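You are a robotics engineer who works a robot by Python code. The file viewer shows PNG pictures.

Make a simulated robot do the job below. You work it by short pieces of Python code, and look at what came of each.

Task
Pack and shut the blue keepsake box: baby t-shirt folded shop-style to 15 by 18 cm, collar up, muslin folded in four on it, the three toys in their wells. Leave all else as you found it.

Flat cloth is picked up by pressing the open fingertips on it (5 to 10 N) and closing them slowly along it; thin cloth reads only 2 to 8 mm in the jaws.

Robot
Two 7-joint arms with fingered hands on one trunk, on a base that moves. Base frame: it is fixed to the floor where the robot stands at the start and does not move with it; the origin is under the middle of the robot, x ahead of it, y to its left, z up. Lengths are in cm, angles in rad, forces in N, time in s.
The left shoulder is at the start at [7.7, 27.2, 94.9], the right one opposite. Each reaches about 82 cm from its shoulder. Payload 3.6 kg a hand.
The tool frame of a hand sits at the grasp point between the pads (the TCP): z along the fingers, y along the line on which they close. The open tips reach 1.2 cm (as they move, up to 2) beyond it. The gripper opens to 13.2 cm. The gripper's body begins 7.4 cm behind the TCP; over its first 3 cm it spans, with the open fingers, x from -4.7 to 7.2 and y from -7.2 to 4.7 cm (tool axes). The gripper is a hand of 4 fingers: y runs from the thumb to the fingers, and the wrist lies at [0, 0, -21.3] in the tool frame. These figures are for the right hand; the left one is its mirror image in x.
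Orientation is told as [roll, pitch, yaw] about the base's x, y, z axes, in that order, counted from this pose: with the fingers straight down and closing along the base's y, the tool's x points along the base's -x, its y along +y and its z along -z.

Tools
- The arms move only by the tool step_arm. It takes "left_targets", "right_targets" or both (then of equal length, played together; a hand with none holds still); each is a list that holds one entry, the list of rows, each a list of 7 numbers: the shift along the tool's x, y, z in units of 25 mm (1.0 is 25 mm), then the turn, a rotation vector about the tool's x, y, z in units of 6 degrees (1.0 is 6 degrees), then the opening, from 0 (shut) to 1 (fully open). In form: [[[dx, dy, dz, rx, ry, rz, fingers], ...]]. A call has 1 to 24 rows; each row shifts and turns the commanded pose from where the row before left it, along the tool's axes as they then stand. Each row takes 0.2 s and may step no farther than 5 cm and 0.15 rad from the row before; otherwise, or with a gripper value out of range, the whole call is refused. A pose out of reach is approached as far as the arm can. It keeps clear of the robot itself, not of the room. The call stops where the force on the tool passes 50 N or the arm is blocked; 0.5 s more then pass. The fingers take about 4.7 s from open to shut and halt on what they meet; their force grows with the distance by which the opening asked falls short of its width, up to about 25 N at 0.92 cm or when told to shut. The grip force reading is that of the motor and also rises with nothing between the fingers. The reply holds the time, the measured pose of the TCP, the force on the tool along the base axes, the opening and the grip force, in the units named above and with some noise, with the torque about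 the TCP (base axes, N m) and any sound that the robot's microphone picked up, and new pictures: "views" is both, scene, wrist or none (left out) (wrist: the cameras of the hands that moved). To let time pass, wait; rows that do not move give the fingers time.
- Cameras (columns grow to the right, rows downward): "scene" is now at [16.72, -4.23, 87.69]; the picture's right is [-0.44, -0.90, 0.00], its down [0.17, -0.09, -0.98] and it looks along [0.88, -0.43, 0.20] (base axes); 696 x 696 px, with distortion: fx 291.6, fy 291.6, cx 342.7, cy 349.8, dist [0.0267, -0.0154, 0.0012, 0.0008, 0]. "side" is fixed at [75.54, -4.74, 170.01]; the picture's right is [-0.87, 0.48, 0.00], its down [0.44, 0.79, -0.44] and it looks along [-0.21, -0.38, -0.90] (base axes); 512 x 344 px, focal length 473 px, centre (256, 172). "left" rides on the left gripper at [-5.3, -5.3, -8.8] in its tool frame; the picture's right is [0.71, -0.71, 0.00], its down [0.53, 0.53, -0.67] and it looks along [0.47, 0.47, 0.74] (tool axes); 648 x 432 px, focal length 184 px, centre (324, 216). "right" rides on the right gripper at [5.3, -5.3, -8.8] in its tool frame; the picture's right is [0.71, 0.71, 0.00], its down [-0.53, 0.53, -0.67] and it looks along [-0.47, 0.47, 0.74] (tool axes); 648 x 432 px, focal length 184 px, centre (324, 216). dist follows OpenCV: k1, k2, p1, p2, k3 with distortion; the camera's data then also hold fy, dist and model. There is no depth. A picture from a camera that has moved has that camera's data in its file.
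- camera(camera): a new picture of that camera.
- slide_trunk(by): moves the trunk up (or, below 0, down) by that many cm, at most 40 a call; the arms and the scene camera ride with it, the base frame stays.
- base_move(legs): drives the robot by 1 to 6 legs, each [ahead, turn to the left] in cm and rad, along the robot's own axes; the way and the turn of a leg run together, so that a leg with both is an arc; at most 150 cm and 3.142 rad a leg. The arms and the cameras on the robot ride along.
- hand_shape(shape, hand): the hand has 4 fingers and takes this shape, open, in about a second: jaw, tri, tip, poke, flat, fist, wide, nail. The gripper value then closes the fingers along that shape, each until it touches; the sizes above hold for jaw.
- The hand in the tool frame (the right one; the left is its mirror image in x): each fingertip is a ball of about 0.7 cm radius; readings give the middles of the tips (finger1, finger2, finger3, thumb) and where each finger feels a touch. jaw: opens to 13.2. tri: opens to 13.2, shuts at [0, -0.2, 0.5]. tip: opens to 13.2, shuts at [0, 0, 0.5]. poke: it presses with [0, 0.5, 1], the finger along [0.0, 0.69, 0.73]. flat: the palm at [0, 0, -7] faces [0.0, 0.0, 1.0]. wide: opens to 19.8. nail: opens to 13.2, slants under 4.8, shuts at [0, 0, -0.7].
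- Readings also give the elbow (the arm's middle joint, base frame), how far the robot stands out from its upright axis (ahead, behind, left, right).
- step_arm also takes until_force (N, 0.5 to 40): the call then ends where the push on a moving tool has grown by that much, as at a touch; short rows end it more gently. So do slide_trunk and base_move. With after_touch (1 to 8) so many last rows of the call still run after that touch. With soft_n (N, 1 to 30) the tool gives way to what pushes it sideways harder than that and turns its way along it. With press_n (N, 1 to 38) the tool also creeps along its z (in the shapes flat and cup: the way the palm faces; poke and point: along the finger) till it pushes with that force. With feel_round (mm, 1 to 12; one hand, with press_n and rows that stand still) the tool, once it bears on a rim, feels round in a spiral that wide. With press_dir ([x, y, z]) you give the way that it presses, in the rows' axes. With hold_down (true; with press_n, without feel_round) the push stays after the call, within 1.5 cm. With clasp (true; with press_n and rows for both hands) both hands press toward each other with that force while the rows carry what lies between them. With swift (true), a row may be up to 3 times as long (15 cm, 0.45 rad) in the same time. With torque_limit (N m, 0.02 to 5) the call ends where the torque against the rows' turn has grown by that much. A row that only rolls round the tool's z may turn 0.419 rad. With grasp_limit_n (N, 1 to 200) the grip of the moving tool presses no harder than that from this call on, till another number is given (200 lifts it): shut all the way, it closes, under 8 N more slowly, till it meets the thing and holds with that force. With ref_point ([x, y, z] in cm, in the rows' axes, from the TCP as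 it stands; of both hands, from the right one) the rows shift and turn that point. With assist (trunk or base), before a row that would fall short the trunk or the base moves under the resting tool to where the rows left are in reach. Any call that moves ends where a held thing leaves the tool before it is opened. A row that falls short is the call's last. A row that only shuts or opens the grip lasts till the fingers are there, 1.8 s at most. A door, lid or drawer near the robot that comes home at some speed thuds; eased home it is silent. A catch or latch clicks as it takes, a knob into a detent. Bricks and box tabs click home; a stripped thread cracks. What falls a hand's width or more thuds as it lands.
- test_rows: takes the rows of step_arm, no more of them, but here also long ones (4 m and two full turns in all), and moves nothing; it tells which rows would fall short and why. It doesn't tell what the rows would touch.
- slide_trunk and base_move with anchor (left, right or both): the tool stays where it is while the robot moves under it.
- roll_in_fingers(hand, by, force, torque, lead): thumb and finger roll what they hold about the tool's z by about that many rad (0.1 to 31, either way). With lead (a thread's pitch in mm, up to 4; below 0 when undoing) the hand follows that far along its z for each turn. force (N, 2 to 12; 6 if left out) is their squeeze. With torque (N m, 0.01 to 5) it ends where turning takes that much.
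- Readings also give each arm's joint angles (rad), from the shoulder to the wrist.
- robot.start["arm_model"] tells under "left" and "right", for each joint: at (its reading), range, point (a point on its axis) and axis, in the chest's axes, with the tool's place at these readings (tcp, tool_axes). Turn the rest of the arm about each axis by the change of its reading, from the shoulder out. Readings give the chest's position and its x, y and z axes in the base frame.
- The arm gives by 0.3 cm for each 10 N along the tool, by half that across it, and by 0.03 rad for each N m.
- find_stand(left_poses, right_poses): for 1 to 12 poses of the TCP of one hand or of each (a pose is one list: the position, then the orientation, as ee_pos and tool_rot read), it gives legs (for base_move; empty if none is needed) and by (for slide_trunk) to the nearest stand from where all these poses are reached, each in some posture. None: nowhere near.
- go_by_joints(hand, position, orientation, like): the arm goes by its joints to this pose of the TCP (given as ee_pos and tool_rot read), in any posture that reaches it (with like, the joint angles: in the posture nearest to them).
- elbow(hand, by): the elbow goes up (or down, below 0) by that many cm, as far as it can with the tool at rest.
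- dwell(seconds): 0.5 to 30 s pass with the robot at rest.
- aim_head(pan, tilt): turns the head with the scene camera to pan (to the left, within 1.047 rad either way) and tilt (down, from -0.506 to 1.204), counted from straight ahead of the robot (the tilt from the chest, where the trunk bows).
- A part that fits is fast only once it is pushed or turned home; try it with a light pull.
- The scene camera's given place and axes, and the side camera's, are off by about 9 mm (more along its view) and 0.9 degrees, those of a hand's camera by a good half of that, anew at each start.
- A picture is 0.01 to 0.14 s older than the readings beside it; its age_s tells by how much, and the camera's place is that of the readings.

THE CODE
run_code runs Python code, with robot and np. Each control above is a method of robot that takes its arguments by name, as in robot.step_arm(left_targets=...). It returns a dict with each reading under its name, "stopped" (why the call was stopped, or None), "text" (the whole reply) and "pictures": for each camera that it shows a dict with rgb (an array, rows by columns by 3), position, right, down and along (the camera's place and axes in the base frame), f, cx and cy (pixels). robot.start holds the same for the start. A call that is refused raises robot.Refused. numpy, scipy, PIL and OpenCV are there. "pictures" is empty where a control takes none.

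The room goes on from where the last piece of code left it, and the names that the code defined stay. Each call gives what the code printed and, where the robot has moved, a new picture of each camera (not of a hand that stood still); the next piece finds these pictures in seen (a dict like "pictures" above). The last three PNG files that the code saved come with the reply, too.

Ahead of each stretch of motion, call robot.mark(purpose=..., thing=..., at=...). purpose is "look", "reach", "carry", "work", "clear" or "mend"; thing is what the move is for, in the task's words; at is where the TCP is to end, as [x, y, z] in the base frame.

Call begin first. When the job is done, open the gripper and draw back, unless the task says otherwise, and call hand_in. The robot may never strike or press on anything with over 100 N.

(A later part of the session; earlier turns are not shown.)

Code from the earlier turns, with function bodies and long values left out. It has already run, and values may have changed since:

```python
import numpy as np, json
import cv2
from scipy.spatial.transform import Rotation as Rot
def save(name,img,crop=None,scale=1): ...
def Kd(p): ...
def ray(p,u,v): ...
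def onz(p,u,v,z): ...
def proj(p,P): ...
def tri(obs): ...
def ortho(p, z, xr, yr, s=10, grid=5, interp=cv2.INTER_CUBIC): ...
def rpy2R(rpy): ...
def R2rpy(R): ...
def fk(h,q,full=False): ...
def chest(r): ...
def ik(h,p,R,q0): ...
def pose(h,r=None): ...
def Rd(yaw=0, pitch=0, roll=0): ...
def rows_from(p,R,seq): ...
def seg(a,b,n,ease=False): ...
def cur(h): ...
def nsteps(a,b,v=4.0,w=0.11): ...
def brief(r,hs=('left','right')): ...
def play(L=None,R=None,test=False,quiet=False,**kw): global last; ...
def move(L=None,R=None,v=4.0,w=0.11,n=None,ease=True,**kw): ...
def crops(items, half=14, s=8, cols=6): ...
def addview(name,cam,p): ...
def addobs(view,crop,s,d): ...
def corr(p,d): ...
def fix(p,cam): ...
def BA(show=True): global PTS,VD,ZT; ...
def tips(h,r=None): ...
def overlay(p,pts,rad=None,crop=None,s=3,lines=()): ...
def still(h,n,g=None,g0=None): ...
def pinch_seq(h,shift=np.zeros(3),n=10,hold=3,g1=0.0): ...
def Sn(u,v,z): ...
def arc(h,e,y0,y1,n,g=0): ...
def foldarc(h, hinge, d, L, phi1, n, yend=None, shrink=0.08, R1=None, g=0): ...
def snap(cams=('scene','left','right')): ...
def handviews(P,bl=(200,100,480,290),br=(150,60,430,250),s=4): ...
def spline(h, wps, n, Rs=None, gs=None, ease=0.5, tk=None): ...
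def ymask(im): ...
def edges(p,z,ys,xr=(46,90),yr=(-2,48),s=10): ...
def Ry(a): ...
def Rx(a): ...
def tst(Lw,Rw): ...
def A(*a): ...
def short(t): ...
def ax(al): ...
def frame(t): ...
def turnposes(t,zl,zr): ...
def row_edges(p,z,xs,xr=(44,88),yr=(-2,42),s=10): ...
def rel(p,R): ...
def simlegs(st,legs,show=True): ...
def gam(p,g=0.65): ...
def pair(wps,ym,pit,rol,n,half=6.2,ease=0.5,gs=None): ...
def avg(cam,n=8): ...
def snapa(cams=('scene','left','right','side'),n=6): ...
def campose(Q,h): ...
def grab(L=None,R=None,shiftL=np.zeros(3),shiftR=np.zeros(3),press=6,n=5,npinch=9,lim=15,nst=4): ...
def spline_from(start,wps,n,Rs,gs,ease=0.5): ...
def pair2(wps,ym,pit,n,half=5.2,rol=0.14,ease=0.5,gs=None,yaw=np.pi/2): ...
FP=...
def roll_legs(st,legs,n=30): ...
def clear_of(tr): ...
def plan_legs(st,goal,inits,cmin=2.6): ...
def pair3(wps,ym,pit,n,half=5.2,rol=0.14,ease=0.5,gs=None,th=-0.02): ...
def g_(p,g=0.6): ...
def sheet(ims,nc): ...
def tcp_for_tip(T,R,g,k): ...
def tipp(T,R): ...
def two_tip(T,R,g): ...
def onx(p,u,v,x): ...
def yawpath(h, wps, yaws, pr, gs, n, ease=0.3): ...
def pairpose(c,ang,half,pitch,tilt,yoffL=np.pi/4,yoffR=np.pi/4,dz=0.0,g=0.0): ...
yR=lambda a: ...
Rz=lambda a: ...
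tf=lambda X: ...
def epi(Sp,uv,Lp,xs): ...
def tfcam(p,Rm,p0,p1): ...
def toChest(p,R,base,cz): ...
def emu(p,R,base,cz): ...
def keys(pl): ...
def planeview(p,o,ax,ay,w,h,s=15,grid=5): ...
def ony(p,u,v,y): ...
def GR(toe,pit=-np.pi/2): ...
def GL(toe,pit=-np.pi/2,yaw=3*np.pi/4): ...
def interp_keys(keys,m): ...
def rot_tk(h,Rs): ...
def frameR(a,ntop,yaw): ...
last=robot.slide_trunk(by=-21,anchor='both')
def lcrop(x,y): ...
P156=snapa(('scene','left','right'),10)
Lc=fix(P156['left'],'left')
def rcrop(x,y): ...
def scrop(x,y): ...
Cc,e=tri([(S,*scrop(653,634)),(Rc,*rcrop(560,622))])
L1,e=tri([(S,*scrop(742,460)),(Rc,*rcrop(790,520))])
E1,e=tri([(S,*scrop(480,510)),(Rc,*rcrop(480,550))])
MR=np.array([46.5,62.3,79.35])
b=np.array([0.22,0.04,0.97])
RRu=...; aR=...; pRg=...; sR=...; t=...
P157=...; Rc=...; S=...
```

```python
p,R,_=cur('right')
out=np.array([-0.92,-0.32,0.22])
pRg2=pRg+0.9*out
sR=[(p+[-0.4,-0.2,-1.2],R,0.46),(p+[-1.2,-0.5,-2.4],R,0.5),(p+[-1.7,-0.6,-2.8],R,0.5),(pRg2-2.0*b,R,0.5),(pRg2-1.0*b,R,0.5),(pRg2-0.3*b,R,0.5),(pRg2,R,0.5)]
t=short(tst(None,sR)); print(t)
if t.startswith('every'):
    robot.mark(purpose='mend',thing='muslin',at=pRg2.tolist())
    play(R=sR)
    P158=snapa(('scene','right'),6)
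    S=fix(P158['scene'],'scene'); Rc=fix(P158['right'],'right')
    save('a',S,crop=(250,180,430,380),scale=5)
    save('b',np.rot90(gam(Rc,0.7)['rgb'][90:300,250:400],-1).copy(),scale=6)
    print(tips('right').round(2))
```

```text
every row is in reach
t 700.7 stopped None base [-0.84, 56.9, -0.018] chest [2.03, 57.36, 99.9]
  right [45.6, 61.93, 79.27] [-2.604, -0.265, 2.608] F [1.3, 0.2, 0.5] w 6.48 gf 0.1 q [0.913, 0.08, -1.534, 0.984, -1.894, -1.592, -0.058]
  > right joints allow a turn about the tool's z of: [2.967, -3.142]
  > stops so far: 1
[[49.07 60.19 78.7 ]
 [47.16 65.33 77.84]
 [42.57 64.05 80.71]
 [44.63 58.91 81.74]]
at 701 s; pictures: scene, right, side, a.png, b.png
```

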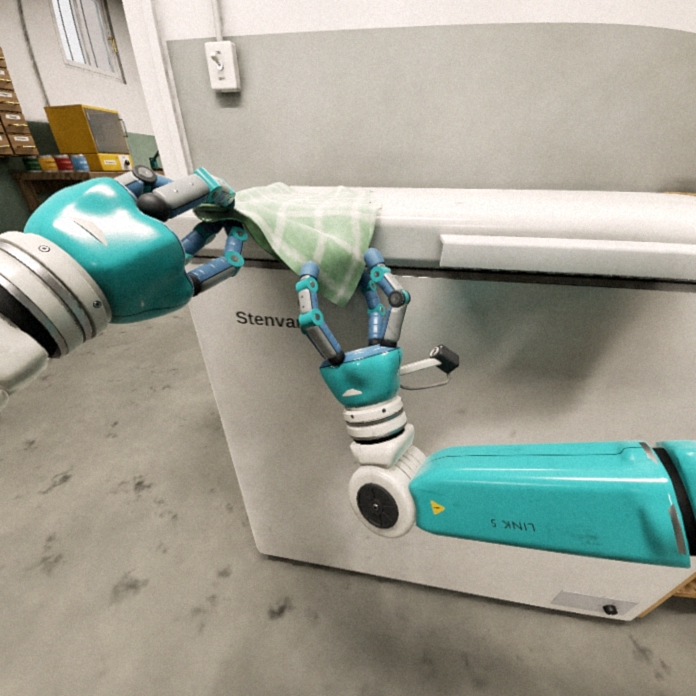

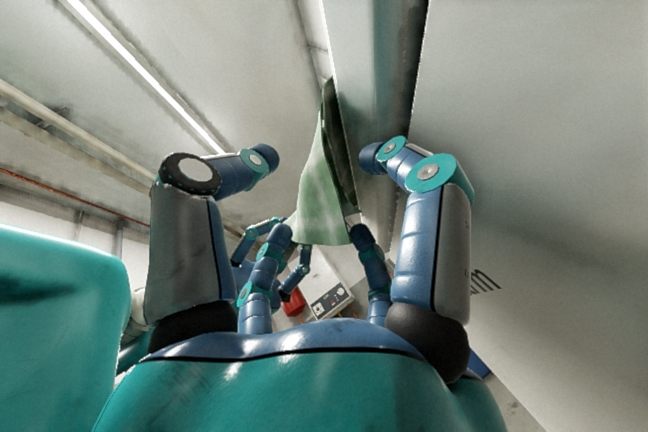

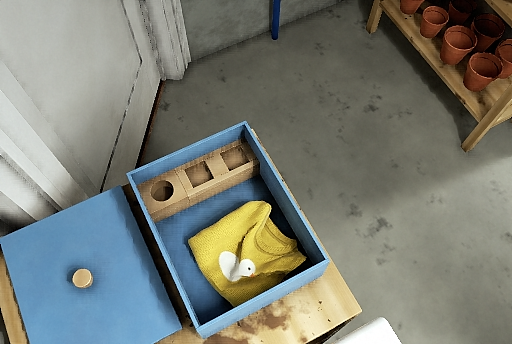

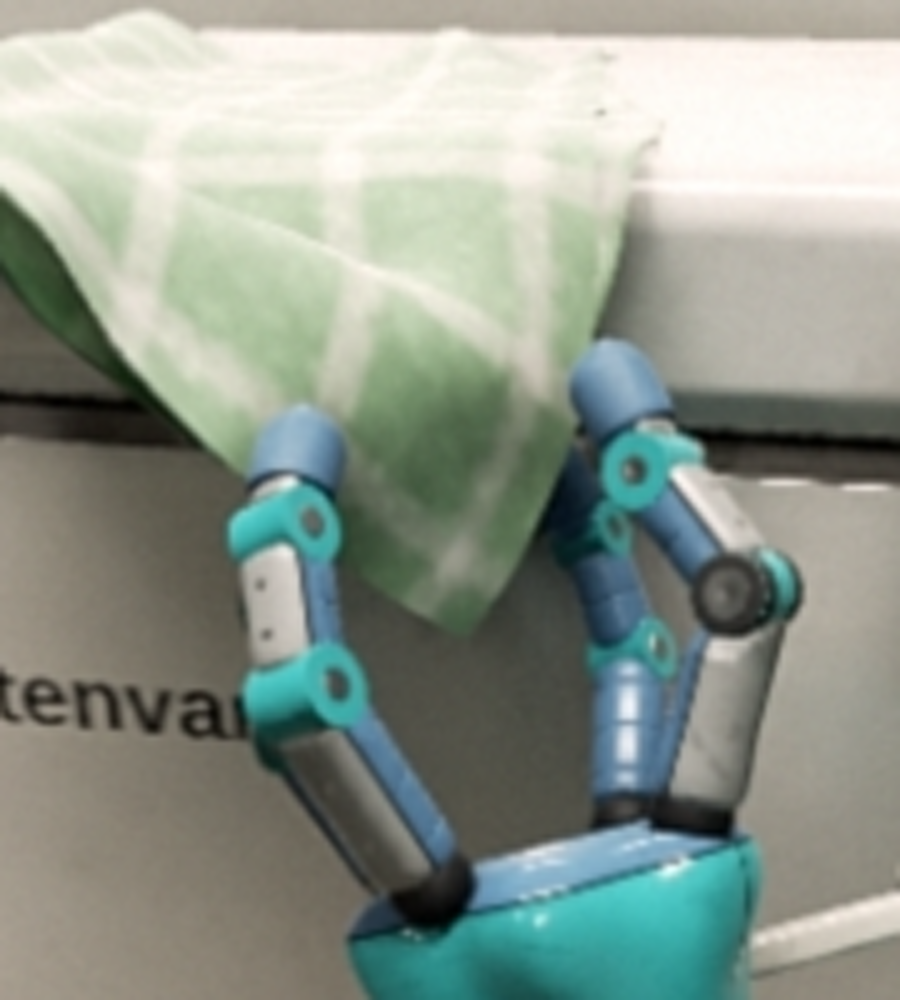

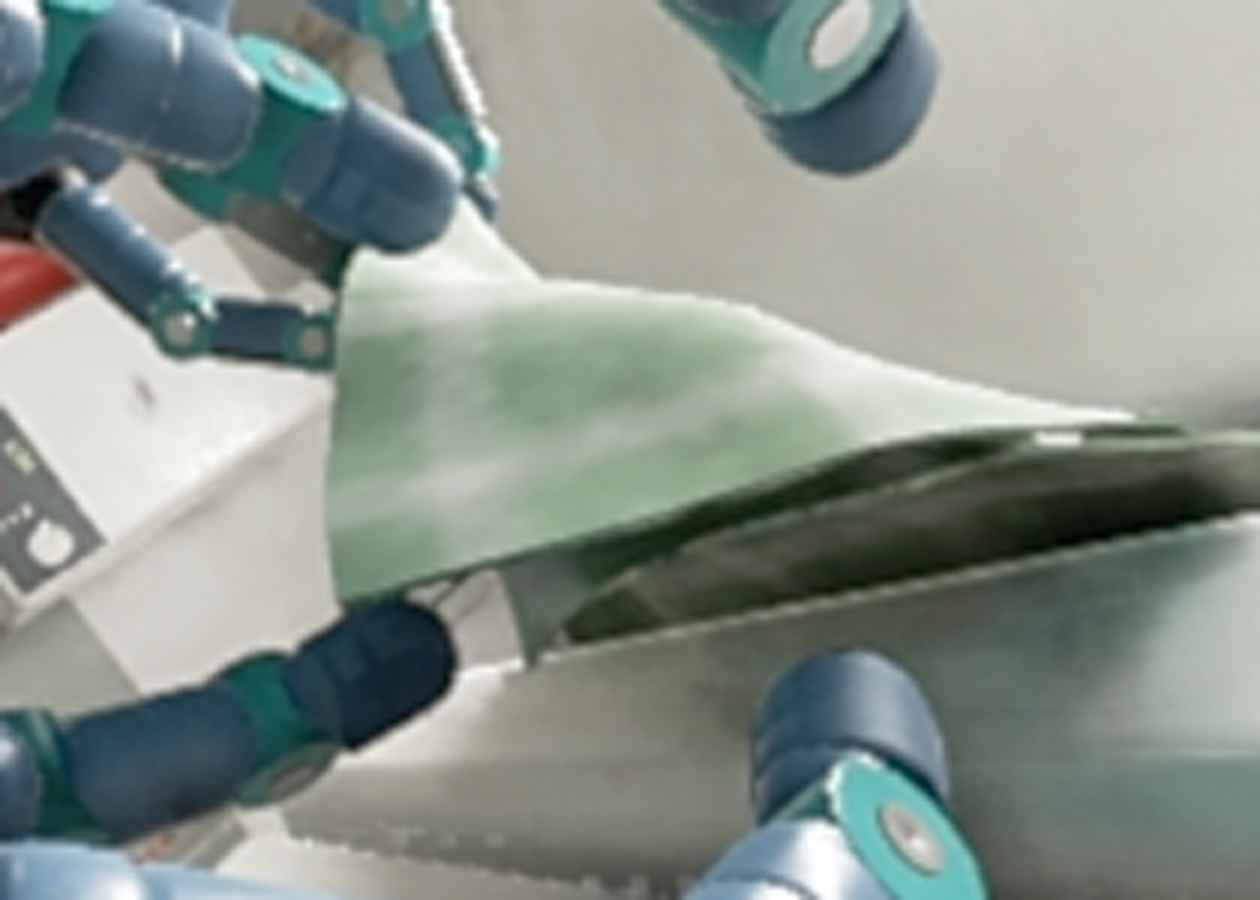

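```python
R6=fix(P156['right'],'right'); R7=fix(P157['right'],'right')
uvB=(250+668/6,299-528/6); uvC=(250+605/6,299-342/6)
print('C',tri([(R6,354.4,187),(Rc,*uvC)]),tri([(S,250+465/5,180+638/5),(Rc,*uvC)]))
print('B',tri([(R6,365,180.4),(Rc,*uvB)]),tri([(R6,367,179),(Rc,*uvB)]))
p,R=pose('right')
for z in (76,76.5,77,77.5,78): X=onz(Rc,*uvB,z); print(z,X.round(1),proj(R6,X).round(1),proj(S,X).round(0),proj(fix(P156['left'],'left'),X).round(0),(R.T@(X-p)).round(1))
print((R.T@(onz(Rc,*uvC,76.1)-p)).round(1))
```

```text
C (array([45.44, 61.62, 76.02]), [0.09, 0.09]) (array([45.56, 61.32, 76.05]), [0.18, 0.18])
B (array([47.7 , 63.64, 78.02]), [0.01, 0.01]) (array([47.75, 63.48, 77.88]), [0.12, 0.12])
76 [46.4 59.3 76. ] [[356.9 157.1]] [[362. 308.]] [[235. 251.]] [ 2.8 -0.2 -3.2]
76.5 [46.7 60.4 76.5] [[359.3 164.2]] [[352. 302.]] [[237. 245.]] [ 2.4  0.5 -2.3]
77 [47.  61.5 77. ] [[361.4 170.3]] [[343. 295.]] [[238. 238.]] [ 2.   1.2 -1.4]
77.5 [47.3 62.5 77.5] [[363.1 175.6]] [[333. 289.]] [[240. 231.]] [ 1.6  1.9 -0.5]
78 [47.7 63.6 78. ] [[364.7 180.3]] [[324. 283.]] [[242. 223.]] [1.2 2.6 0.4]
[ 0.8  1.6 -2.6]
at 701 s; pictures: none, as the robot has not moved
```

```python
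print(tri([(R7,347.5,209.8),(Rc,*uvB)]), tri([(R7,347.5,209.8),(R6,365,180.4)]))
ims=[]
for pic in (R6,R7,Rc):
    x0,y0=325,150; k=9
    im=cv2.resize(g_(pic,0.6)[y0:255,x0:385],None,fx=k,fy=k,interpolation=cv2.INTER_CUBIC)
    for z in (76.5,77,77.5,78):
        q=proj(pic,onz(Rc,*uvB,z))[0]; c=(int((q[0]-x0+.5)*k),int((q[1]-y0+.5)*k)); cv2.circle(im,c,2,(255,0,0),-1)
    ims.append(im)
save('b',np.hstack(ims))
P159=snapa(('left',),10); Lc=fix(P159['left'],'left')
save('c',np.rot90(gam(Lc,0.6)['rgb'][180:300,190:330],1).copy(),scale=8)
```

```text
(array([47.76, 63.4 , 78.07]), [0.18, 0.18]) (array([48.12, 64.27, 78.68]), [0.01, 0.01])
at 701 s; pictures: b.png, c.png
```

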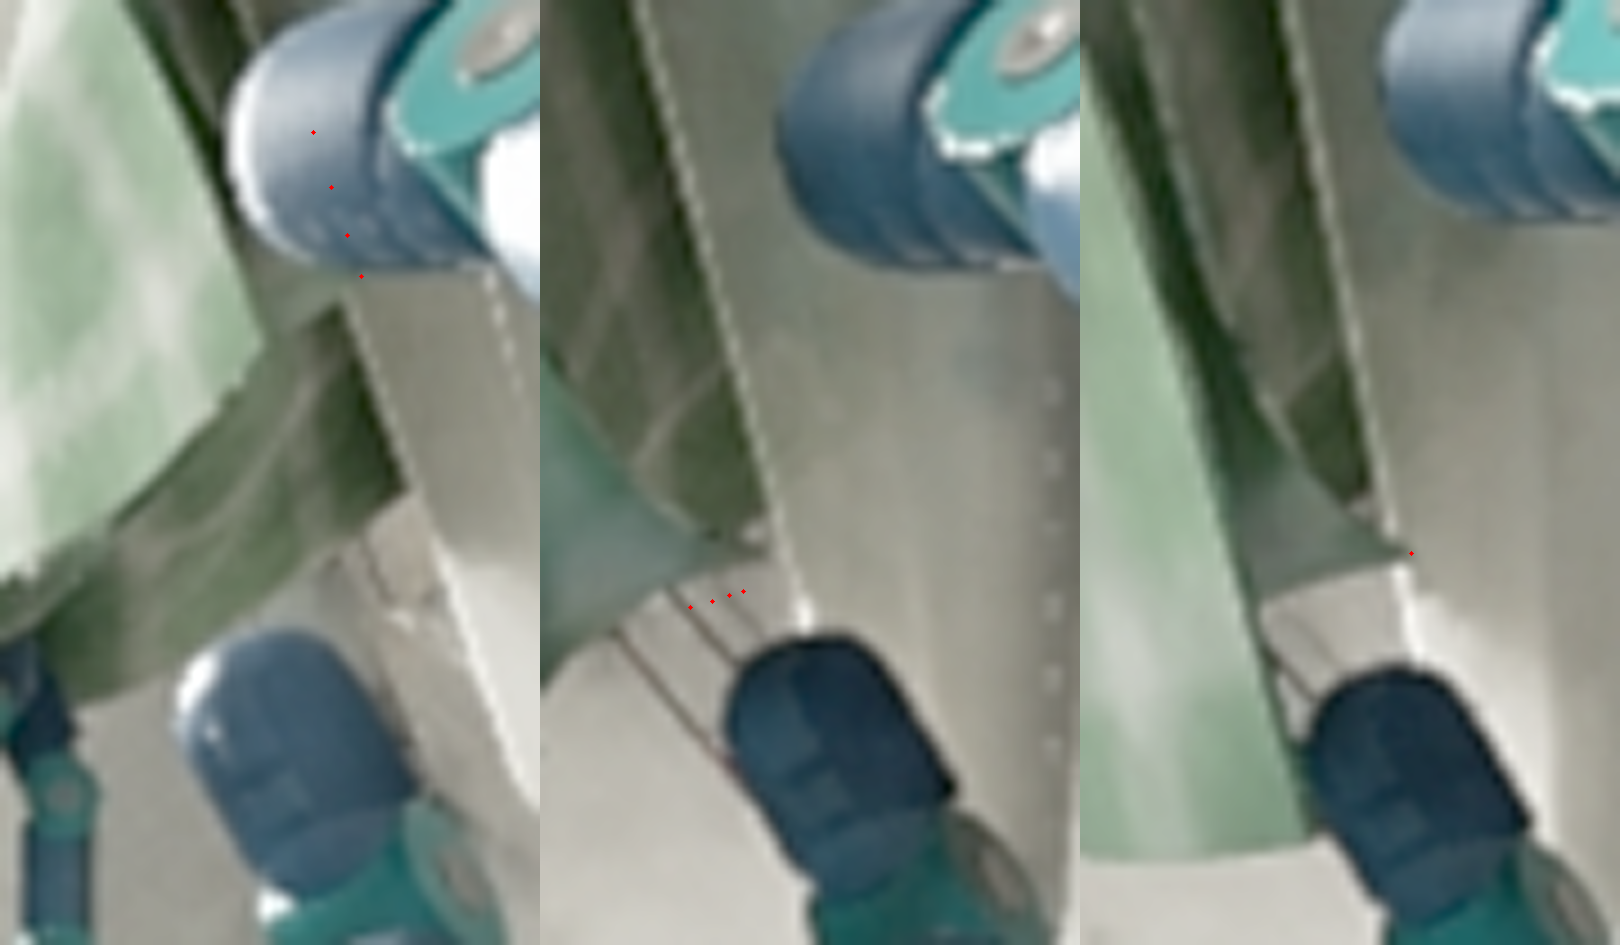

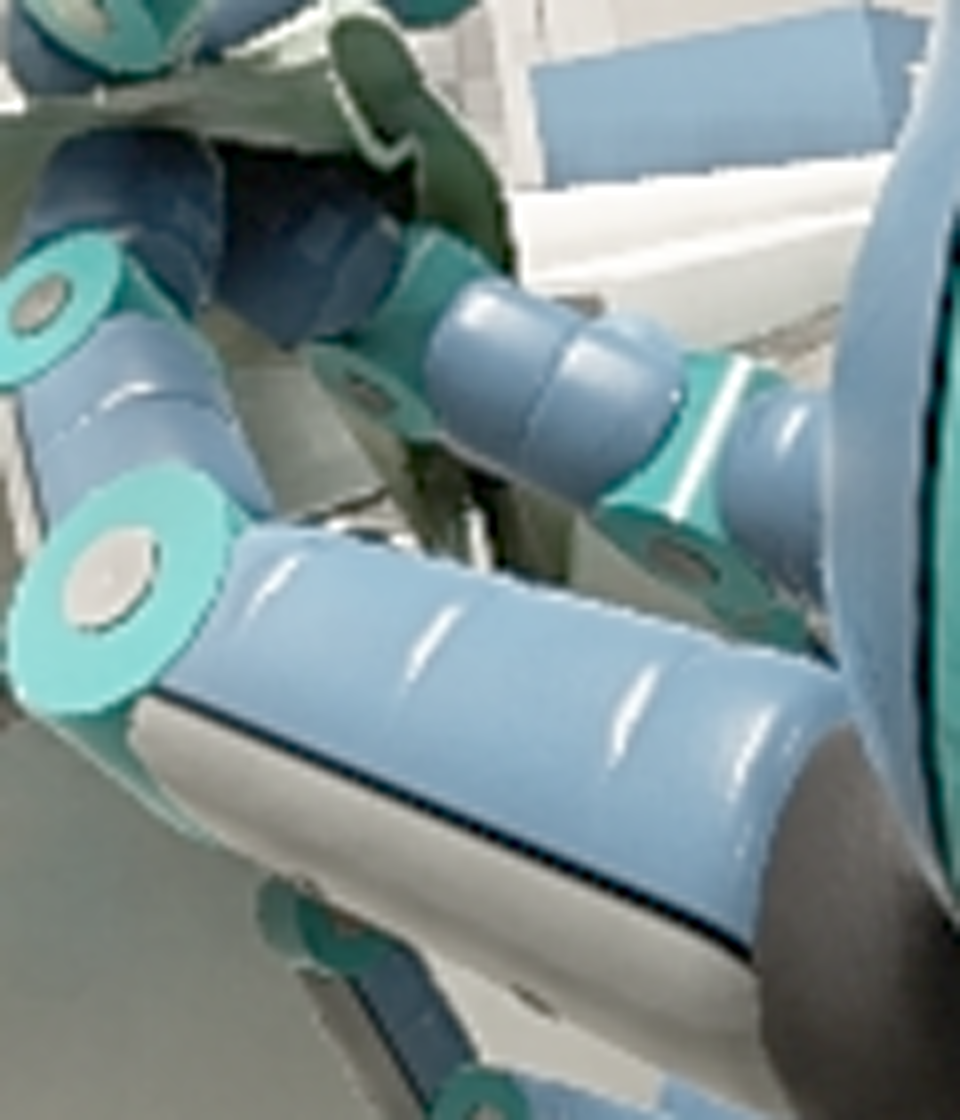

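```python
p,R,_=cur('right')
pe=np.array([46.1,63.0,80.0])-0.3*aR
sR=[((p+pe)/2+[0,0,0.5],R,0.46),(pe+[0,0,1.1],R,0.42)]
for k in range(1,12): sR.append((pe+[0,0,1.1*(1-k/11)],R,0.42*(1-k/11)))
sR+=[sR[-1]]*2
t=short(tst(None,sR)); print(t)
if t.startswith('every'):
    robot.mark(purpose='reach',thing='muslin',at=pe.tolist())
    play(R=sR,grasp_limit_n=18)
    P160=snapa(('scene','right'),8)
    S=fix(P160['scene'],'scene'); Rc=fix(P160['right'],'right')
    save('a',S,crop=(250,180,430,380),scale=5)
    save('b',np.rot90(gam(Rc,0.55)['rgb'][110:280,265:375],-1).copy(),scale=8)
    print(tips('right').round(2),last['right_fingertips'])
```

```text
every row is in reach
t 706.1 stopped None base [-0.83, 56.9, -0.018] chest [2.02, 57.37, 99.9]
  right [45.92, 62.9, 79.83] [-2.606, -0.265, 2.608] F [0.8, 1.6, 2.2] w 1.72 gf 18.5 q [0.925, 0.054, -1.524, 0.958, -1.888, -1.58, -0.054]
  > left_mean force: [0.41, -1.19, -5.48]
  > right_mean force: [0.78, 1.56, 2.06]
  > right joints allow a turn about the tool's z of: [2.967, -3.142]
  > stops so far: 1
[[46.59 62.65 79.7 ]
 [46.23 63.6  79.68]
 [45.3  63.41 80.27]
 [45.73 62.2  80.52]] [[0.71, 0.08, 0.11], [-0.04, 0.74, 0.24], [-0.88, 0.0, 0.25], [0.0, -0.97, 0.26]]
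at 706 s; pictures: scene, right, side, a.png, b.png
```

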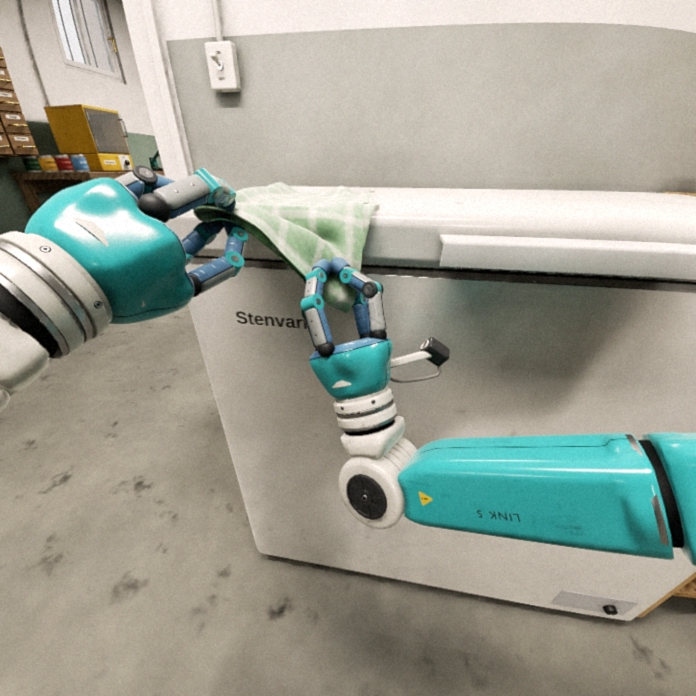

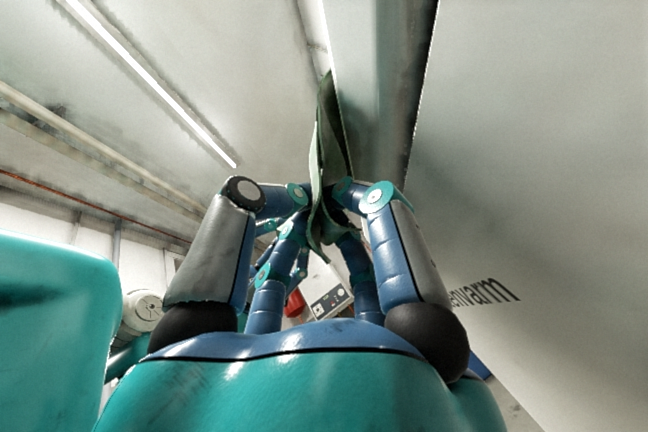

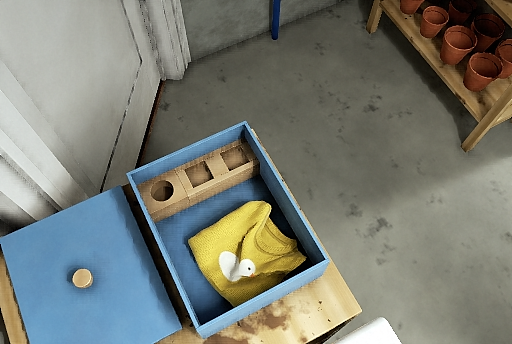

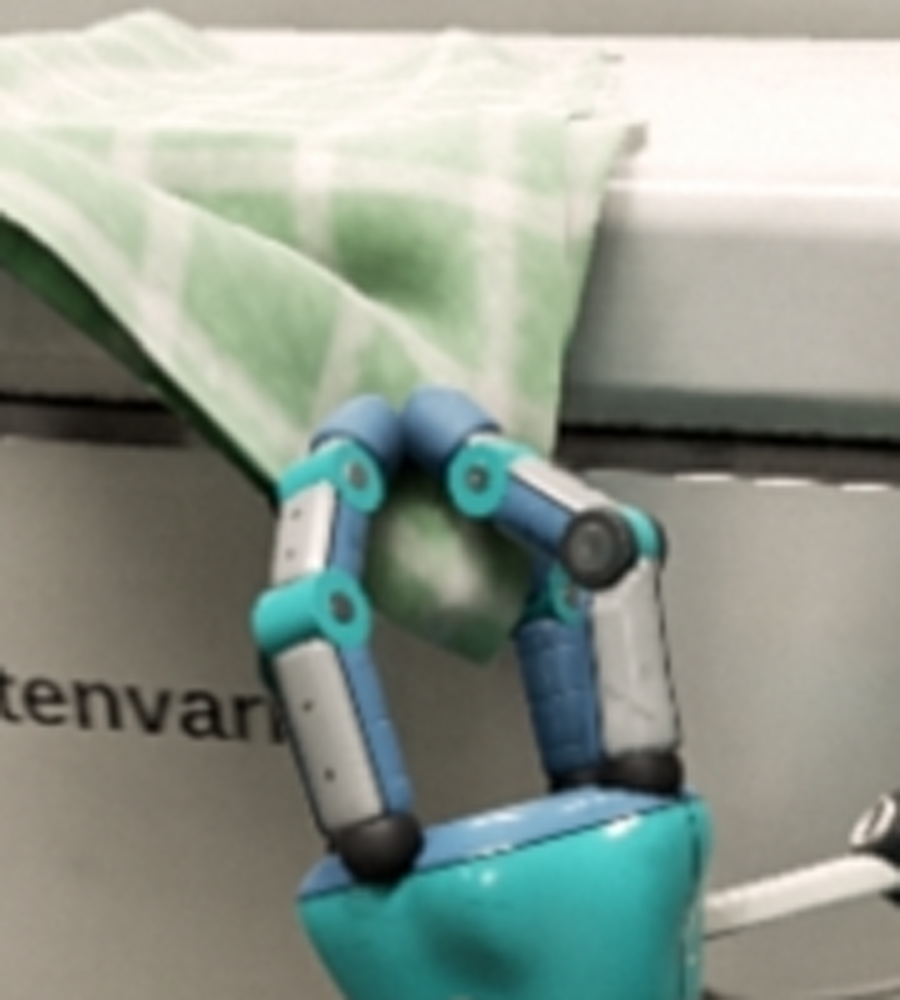

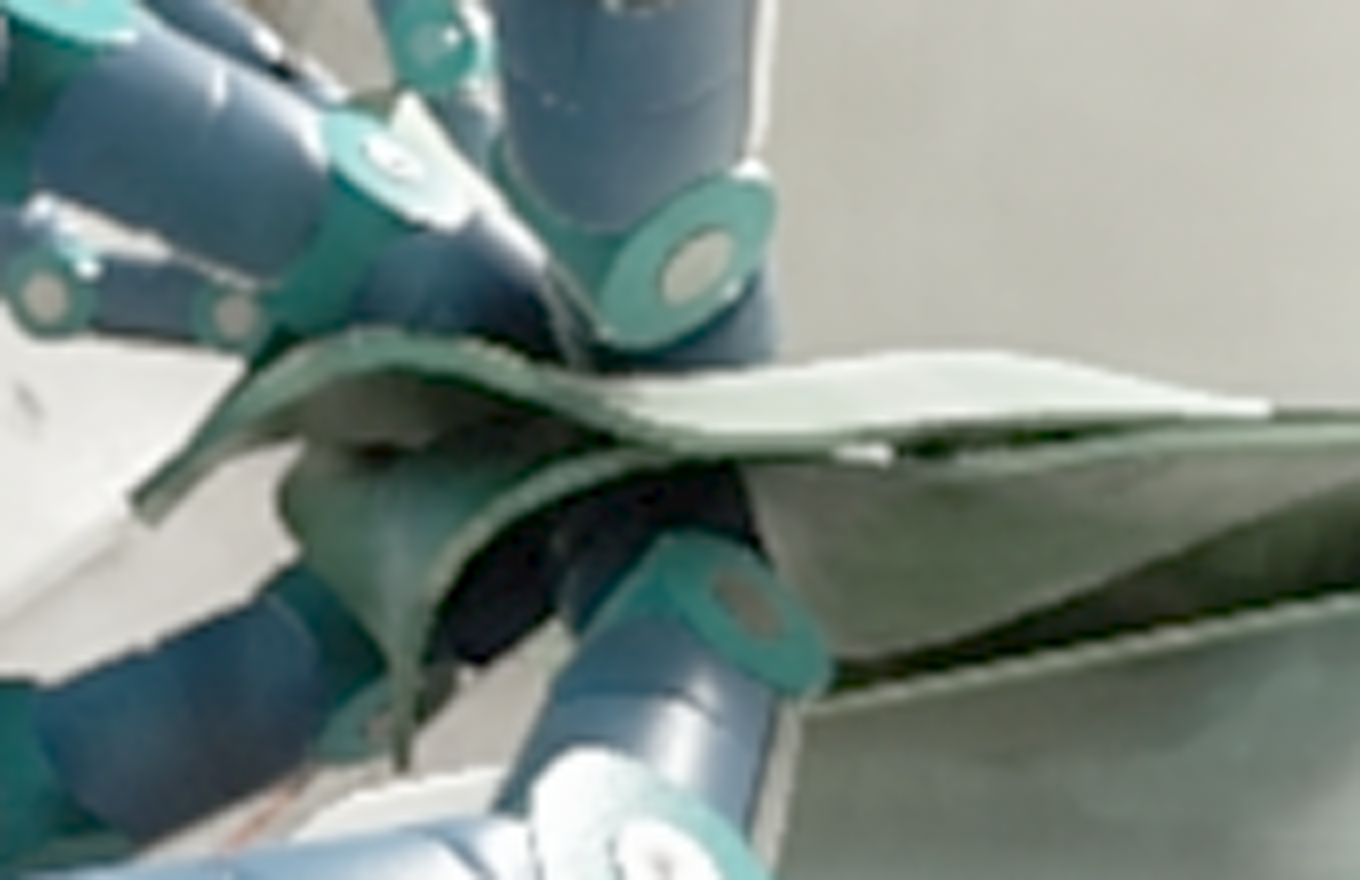

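```python
def mpair(x,ym,z,pit,rol=0.15,half=5.25,head=0.0):
    Rh=Rz(head); c=np.array([x,ym,z],float)
    return (c+Rh@np.array([0,half,0]),Rh@Rd(3*np.pi/4,pit,0)@Rot.from_rotvec(Rd(3*np.pi/4).T@np.array([-rol,0,0])).as_matrix(),0.0),(c-Rh@np.array([0,half,0]),Rh@Rd(np.pi/4,pit,0)@Rot.from_rotvec(Rd(np.pi/4).T@np.array([rol,0,0])).as_matrix(),0.0)
l1,r1=mpair(44.5,66.5,87.5,-1.65,0.3); l2,r2=mpair(47.5,65,94,-0.95,0.25); l3,r3=mpair(50,63,101,-0.3,0.2)
print(l1[1][:,2],r1[1][:,2],l3[1][:,2])
tk=[0.9,1.6,2.25]
sL=spline('left',[l1[0],l2[0],l3[0]],24,Rs=[l1[1],l2[1],l3[1]],tk=tk,ease=0.2)
sR=spline('right',[r1[0],r2[0],r3[0]],24,Rs=[r1[1],r2[1],r3[1]],tk=tk,ease=0.2)
print([round(float(np.linalg.norm(a[0]-b_[0])),1) for a,b_ in zip(sR,sL)])
mx=max((np.linalg.norm(np.array(rows_from(*pose(h),s_))[:,3:6],axis=1)*np.pi/30).max() for h,s_ in (('left',sL),('right',sR))); print(mx)
t=short(tst(sL,sR)); print(t)
```

```text
[ 0.95 -0.3   0.08] [0.95 0.3  0.08] [ 0.29 -0.2  -0.94]
[10.7, 10.5, 10.3, 10.2, 10.1, 10.1, 10.1, 10.2, 10.4, 10.5, 10.7, 10.7, 10.7, 10.6, 10.6, 10.5, 10.5, 10.5, 10.5, 10.5, 10.5, 10.5, 10.5, 10.5]
0.10676401630007139
left hand would fall short: row 12, 13, 14, 15, 16, 17, 18, 19, 20, 21, 22, 23, 24 (row 12: joint 4 at its end (1 is at the shoulder); short by 0.8 cm and 0.087 rad; another posture of the arm reaches the last pose)
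at 706 s; pictures: scene, side
```

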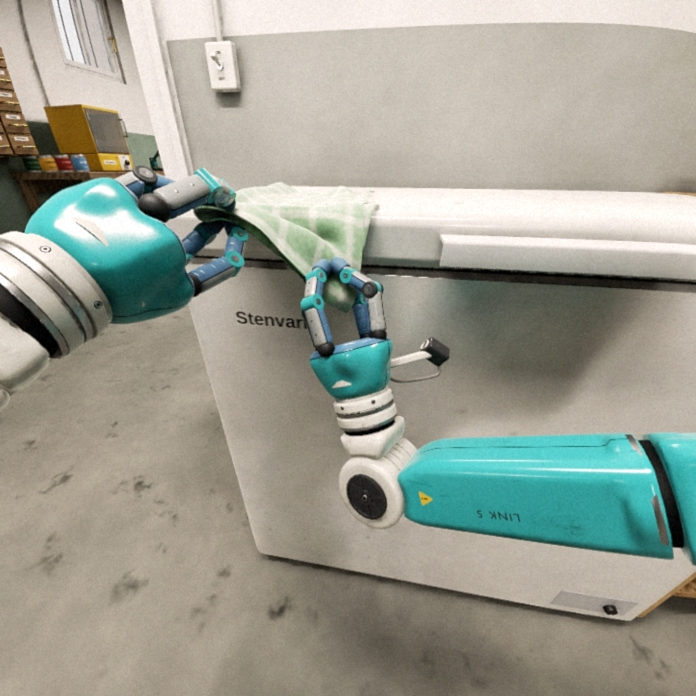

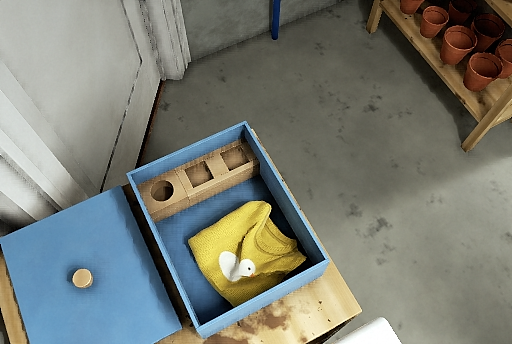

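```python
import time
brief(last)
P161=snapa(n=3)
save('a_scene',P161['scene']); save('a_side',P161['side'],scale=2)
save('a_hands',np.vstack([P161['left']['rgb'],P161['right']['rgb']]))
```

```text
t 706.1 stopped None base [-0.83, 56.9, -0.018] chest [2.02, 57.37, 99.9]
  left [42.98, 71.83, 85.51] [-1.82, 0.766, 1.146] F [0.4, -1.2, -5.4] w 1.64 gf 17.5 q [0.037, 0.426, -0.621, 2.416, -0.873, -0.67, -1.372]
  right [45.92, 62.9, 79.83] [-2.606, -0.265, 2.608] F [0.8, 1.6, 2.2] w 1.72 gf 18.5 q [0.925, 0.054, -1.524, 0.958, -1.888, -1.58, -0.054]
  > left_mean force: [0.41, -1.19, -5.48]
  > right_mean force: [0.78, 1.56, 2.06]
  > right joints allow a turn about the tool's z of: [2.967, -3.142]
  > stops so far: 1
at 706 s; pictures: a_scene.png, a_side.png, a_hands.png
```

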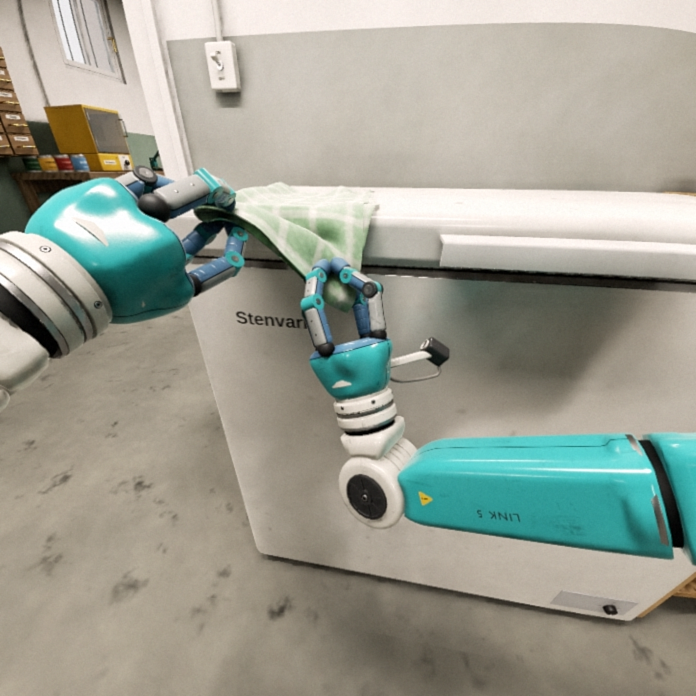

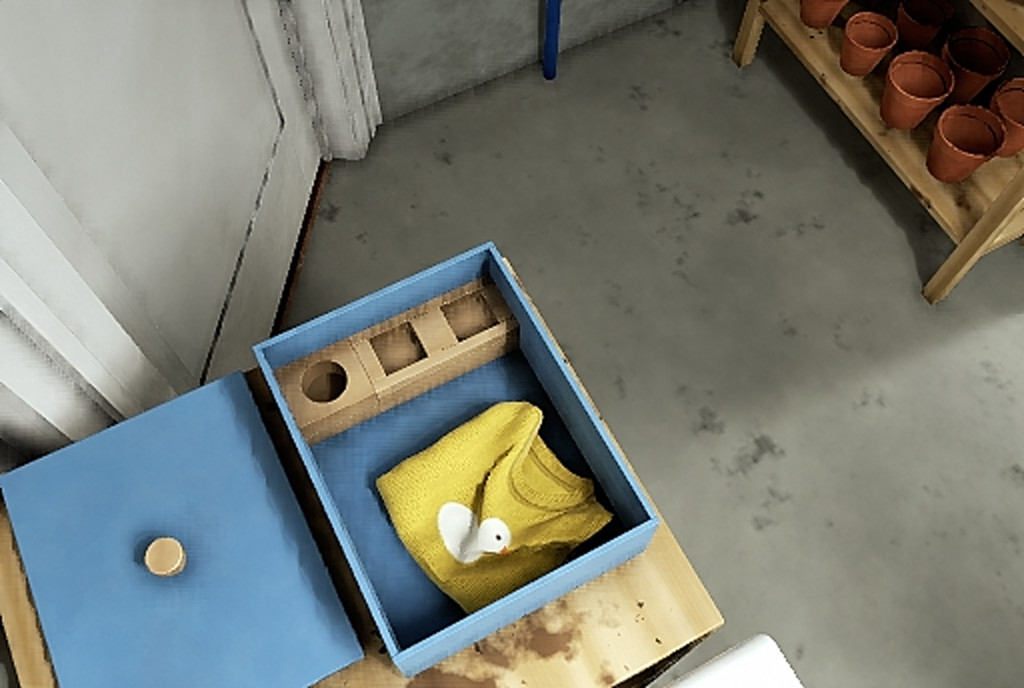

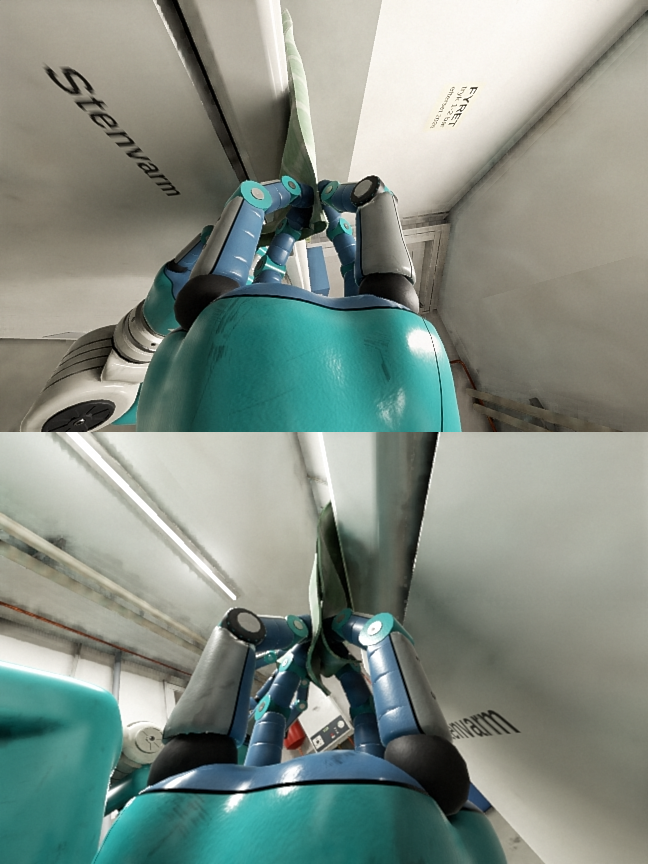

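```python
def pairpath(keys,n,ease=0.3):
    Ls=[k[0] for k in keys]; Rs_=[k[1] for k in keys]
    tk=np.cumsum([max(Rot.from_matrix(b[1]@a[1].T).magnitude()/0.13,np.linalg.norm(np.array(b[0])-np.array(a[0]))/4.0,Rot.from_matrix(d[1]@c[1].T).magnitude()/0.13,np.linalg.norm(np.array(d[0])-np.array(c[0]))/4.0) for a,b,c,d in zip([cur('left')]+Ls[:-1],Ls,[cur('right')]+Rs_[:-1],Rs_)])
    sl=spline('left',[k[0] for k in Ls],n,Rs=[k[1] for k in Ls],gs=[k[2] for k in Ls],tk=tk,ease=ease)
    sr=spline('right',[k[0] for k in Rs_],n,Rs=[k[1] for k in Rs_],gs=[k[2] for k in Rs_],tk=tk,ease=ease)
    return sl,sr,tk
def chk(sl,sr):
    for h,s_ in (('left',sl),('right',sr)):
        rw=np.array(rows_from(*pose(h),s_)); print(h,'max step',(np.linalg.norm(rw[:,:3],axis=1)*2.5).max().round(2),'max rot',(np.linalg.norm(rw[:,3:6],axis=1)*np.radians(6)).max().round(3))
    print('spacing',np.round([np.linalg.norm(a[0]-b[0]) for a,b in zip(sl,sr)],1))
for keys in ([mpair(46,66,88.5,-1.65,0.3),mpair(53,65,96,-0.95,0.25),mpair(56,63,104,-0.3,0.2)],
             [mpair(46,65,88.5,-1.65,0.3),mpair(55,63,96,-0.95,0.25),mpair(57,61,104,-0.3,0.2)]):
    sl,sr,tk=pairpath(keys,24,ease=0.15); print(tk); chk(sl,sr); print(short(tst(sl,sr)))
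```

```text
[ 7.26 12.65 17.67]
left max step 1.77 max rot 0.104
right max step 1.78 max rot 0.104
spacing [10.8 10.7 10.6 10.5 10.4 10.4 10.4 10.4 10.4 10.5 10.6 10.6 10.6 10.6 10.5 10.5 10.5 10.5 10.5 10.5 10.5 10.5 10.5 10.5]
every row is in reach
[ 7.26 12.65 17.67]
left max step 2.14 max rot 0.104
right max step 2.18 max rot 0.104
spacing [10.8 10.7 10.6 10.5 10.4 10.4 10.4 10.4 10.4 10.5 10.6 10.6 10.6 10.6 10.5 10.5 10.5 10.5 10.5 10.5 10.5 10.5 10.5 10.5]
every row is in reach
at 706 s; pictures: scene, side
```

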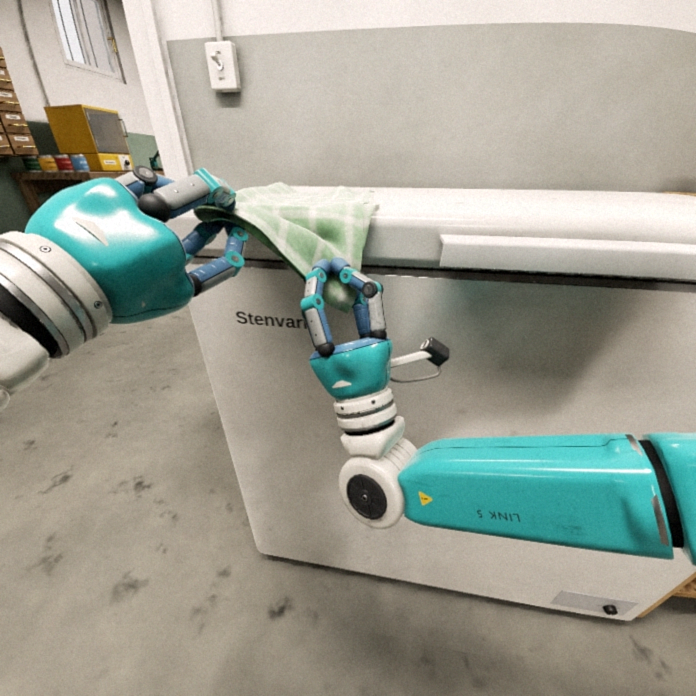

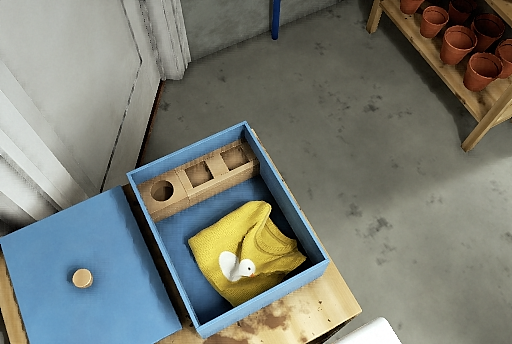

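```python
keys=[mpair(46,66,88.5,-1.65,0.3),mpair(53,65,96,-0.95,0.25),mpair(56,63.5,104,-0.3,0.2)]
sl,sr,tk=pairpath(keys,24,ease=0.15)
robot.mark(purpose='carry',thing='muslin',at=[56,63.5,104])
play(sl,sr)
P162=snapa(n=2)
save('a_hands',np.vstack([P162['left']['rgb'],P162['right']['rgb']]))
```

```text
t 711.3 stopped None base [-0.84, 56.9, -0.018] chest [2.06, 57.36, 99.93]
  left [55.96, 68.78, 104.04] [-0.077, 0.352, 2.309] F [-0.2, -0.7, -1.6] w 1.56 gf 17.8 q [1.625, 0.592, -0.487, 1.382, 1.239, -2.009, -1.405]
  right [56.07, 58.21, 103.9] [-0.082, -0.349, 0.825] F [0.1, 0.9, -1.4] w 1.66 gf 18.3 q [1.765, 0.145, -0.34, 1.037, 0.848, -2.011, -1.475]
  > left joints allow a turn about the tool's z of: [1.571, -4.363]
  > right joints allow a turn about the tool's z of: [4.363, -1.571]
  > stops so far: 1
at 711 s; pictures: scene, right, left, side, a_hands.png
```

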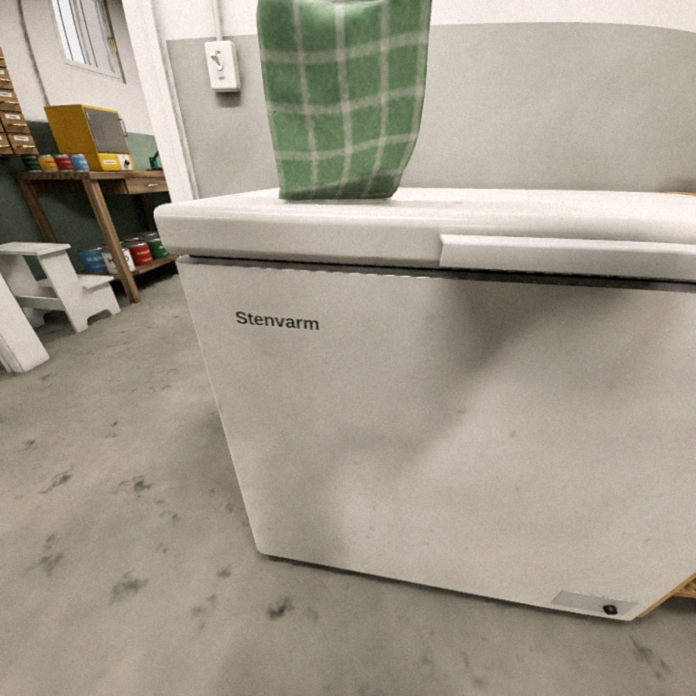

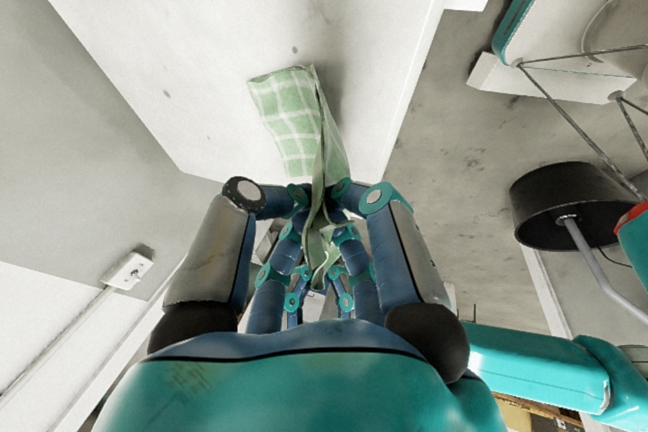

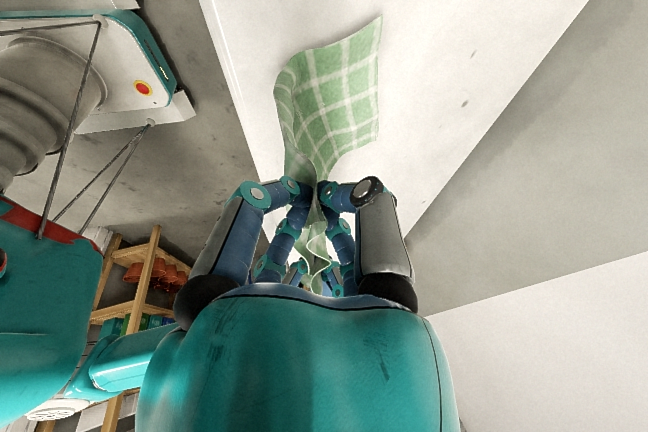

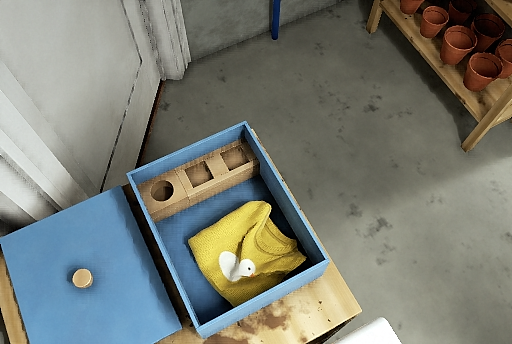

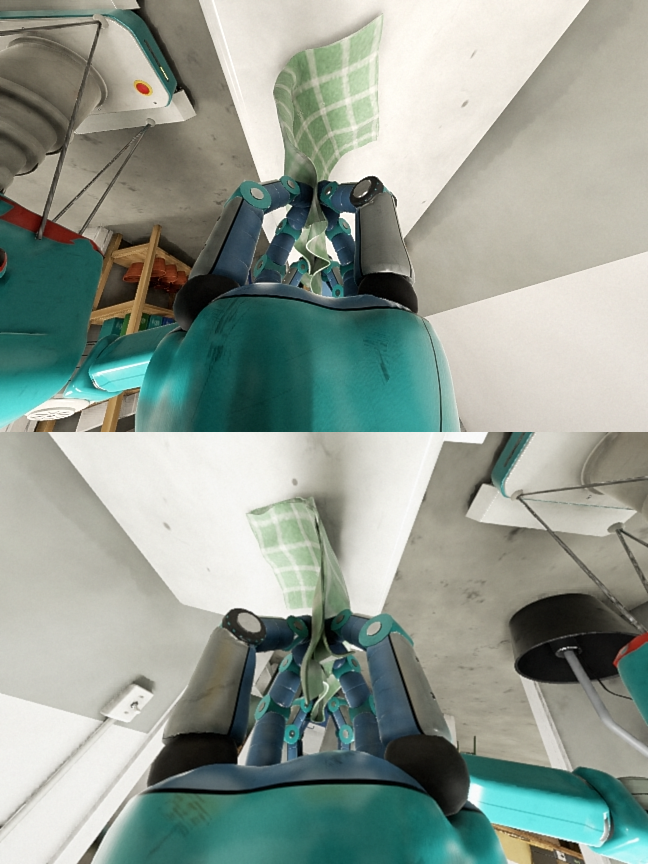

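```python
print([l for l in last['text'].split('\n') if l.startswith(('trunk','stands','chest','head'))])
print(FP.min(0),FP.max(0))
print(P162['scene']['position'])
st=np.array(last['robot x, y, heading'],float)
best=plan_legs(st,np.array([20,-29,0.]),[[[0,-1.4],[70,0],[20,1.4]],[[-10,-1.2],[80,0],[15,1.2]],[[10,-1.5],[60,0],[25,1.5]],[[0,-1.5],[60,0],[20,1.0],[10,0.5]]],cmin=3.2)
```

```text
['trunk travel left (down, up): [-27.6, 40.0]', 'stands out: [60.0, 26.0, 41.0, 35.0]', 'chest position: [2.06, 57.36, 99.93]', 'chest axes: [[0.9932, -0.019, -0.1151], [0.0192, 0.9998, 0.0001], [0.115, -0.0023, 0.9934]]', 'head pan, tilt: [0.152, 0.55]']
[-25. -24.] [25. 24.]
[17.49 58.59 88.41]
[[-0.0, -1.41], [78.43, -0.0], [13.79, 1.43]] end [ 19.98 -28.99  -0.  ] clear 3.2 cost 17.7 xmin -0.8
[[20.97, -1.69], [53.48, -0.0], [28.23, 1.71]] end [ 19.99 -28.99  -0.  ] clear 4.6 cost 20.5 xmin -0.1
[[-0.0, -1.41], [78.4, -0.0], [13.73, 1.43]] end [ 19.97 -28.92   0.  ] clear 3.2 cost 17.8 xmin -0.8
[[0.07, -1.51], [79.11, 0.0], [-0.0, 0.78], [19.13, 0.75]] end [ 19.94 -29.    -0.  ] clear 4.5 cost 19.0 xmin -0.8
at 711 s; pictures: none, as the robot has not moved
```

```python
sd=fix(P162['side'],'side')
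for u,v in [(165,80),(190,68),(260,38),(330,5),(100,190)]: print((u,v),onz(sd,u,v,0).round(1))
robot.mark(purpose='carry',thing='muslin',at=[56,63.5,128])
last=robot.slide_trunk(by=24); brief(last)
P163=snapa(n=2)
save('a_hands',np.vstack([P163['left']['rgb'],P163['right']['rgb']]))
print(P163['scene']['position'])
```

```text
(165, 80) [  48.5 -132.9    0. ]
(190, 68) [  36.1 -133.5    0. ]
(260, 38) [   0.4 -133.6    0. ]
(330, 5) [ -39.  -135.4    0. ]
(100, 190) [ 92.2 -97.    0. ]
t 714.9 stopped None base [-0.83, 56.9, -0.018] chest [-0.13, 57.41, 123.67]
  left [56.06, 68.81, 127.98] [-0.079, 0.354, 2.308] F [0.1, -0.3, -1.3] w 1.56 gf 17.6 q [1.562, 0.548, -0.527, 1.255, 1.222, -1.951, -1.489]
  right [56.12, 58.28, 127.87] [-0.084, -0.349, 0.825] F [0.4, 0.8, -1.3] w 1.64 gf 18.5 q [1.731, 0.133, -0.4, 0.864, 0.895, -1.906, -1.545]
  > stops so far: 1
[ 17.2   58.6  112.84]
at 715 s; pictures: scene, right, left, side, a_hands.png
```

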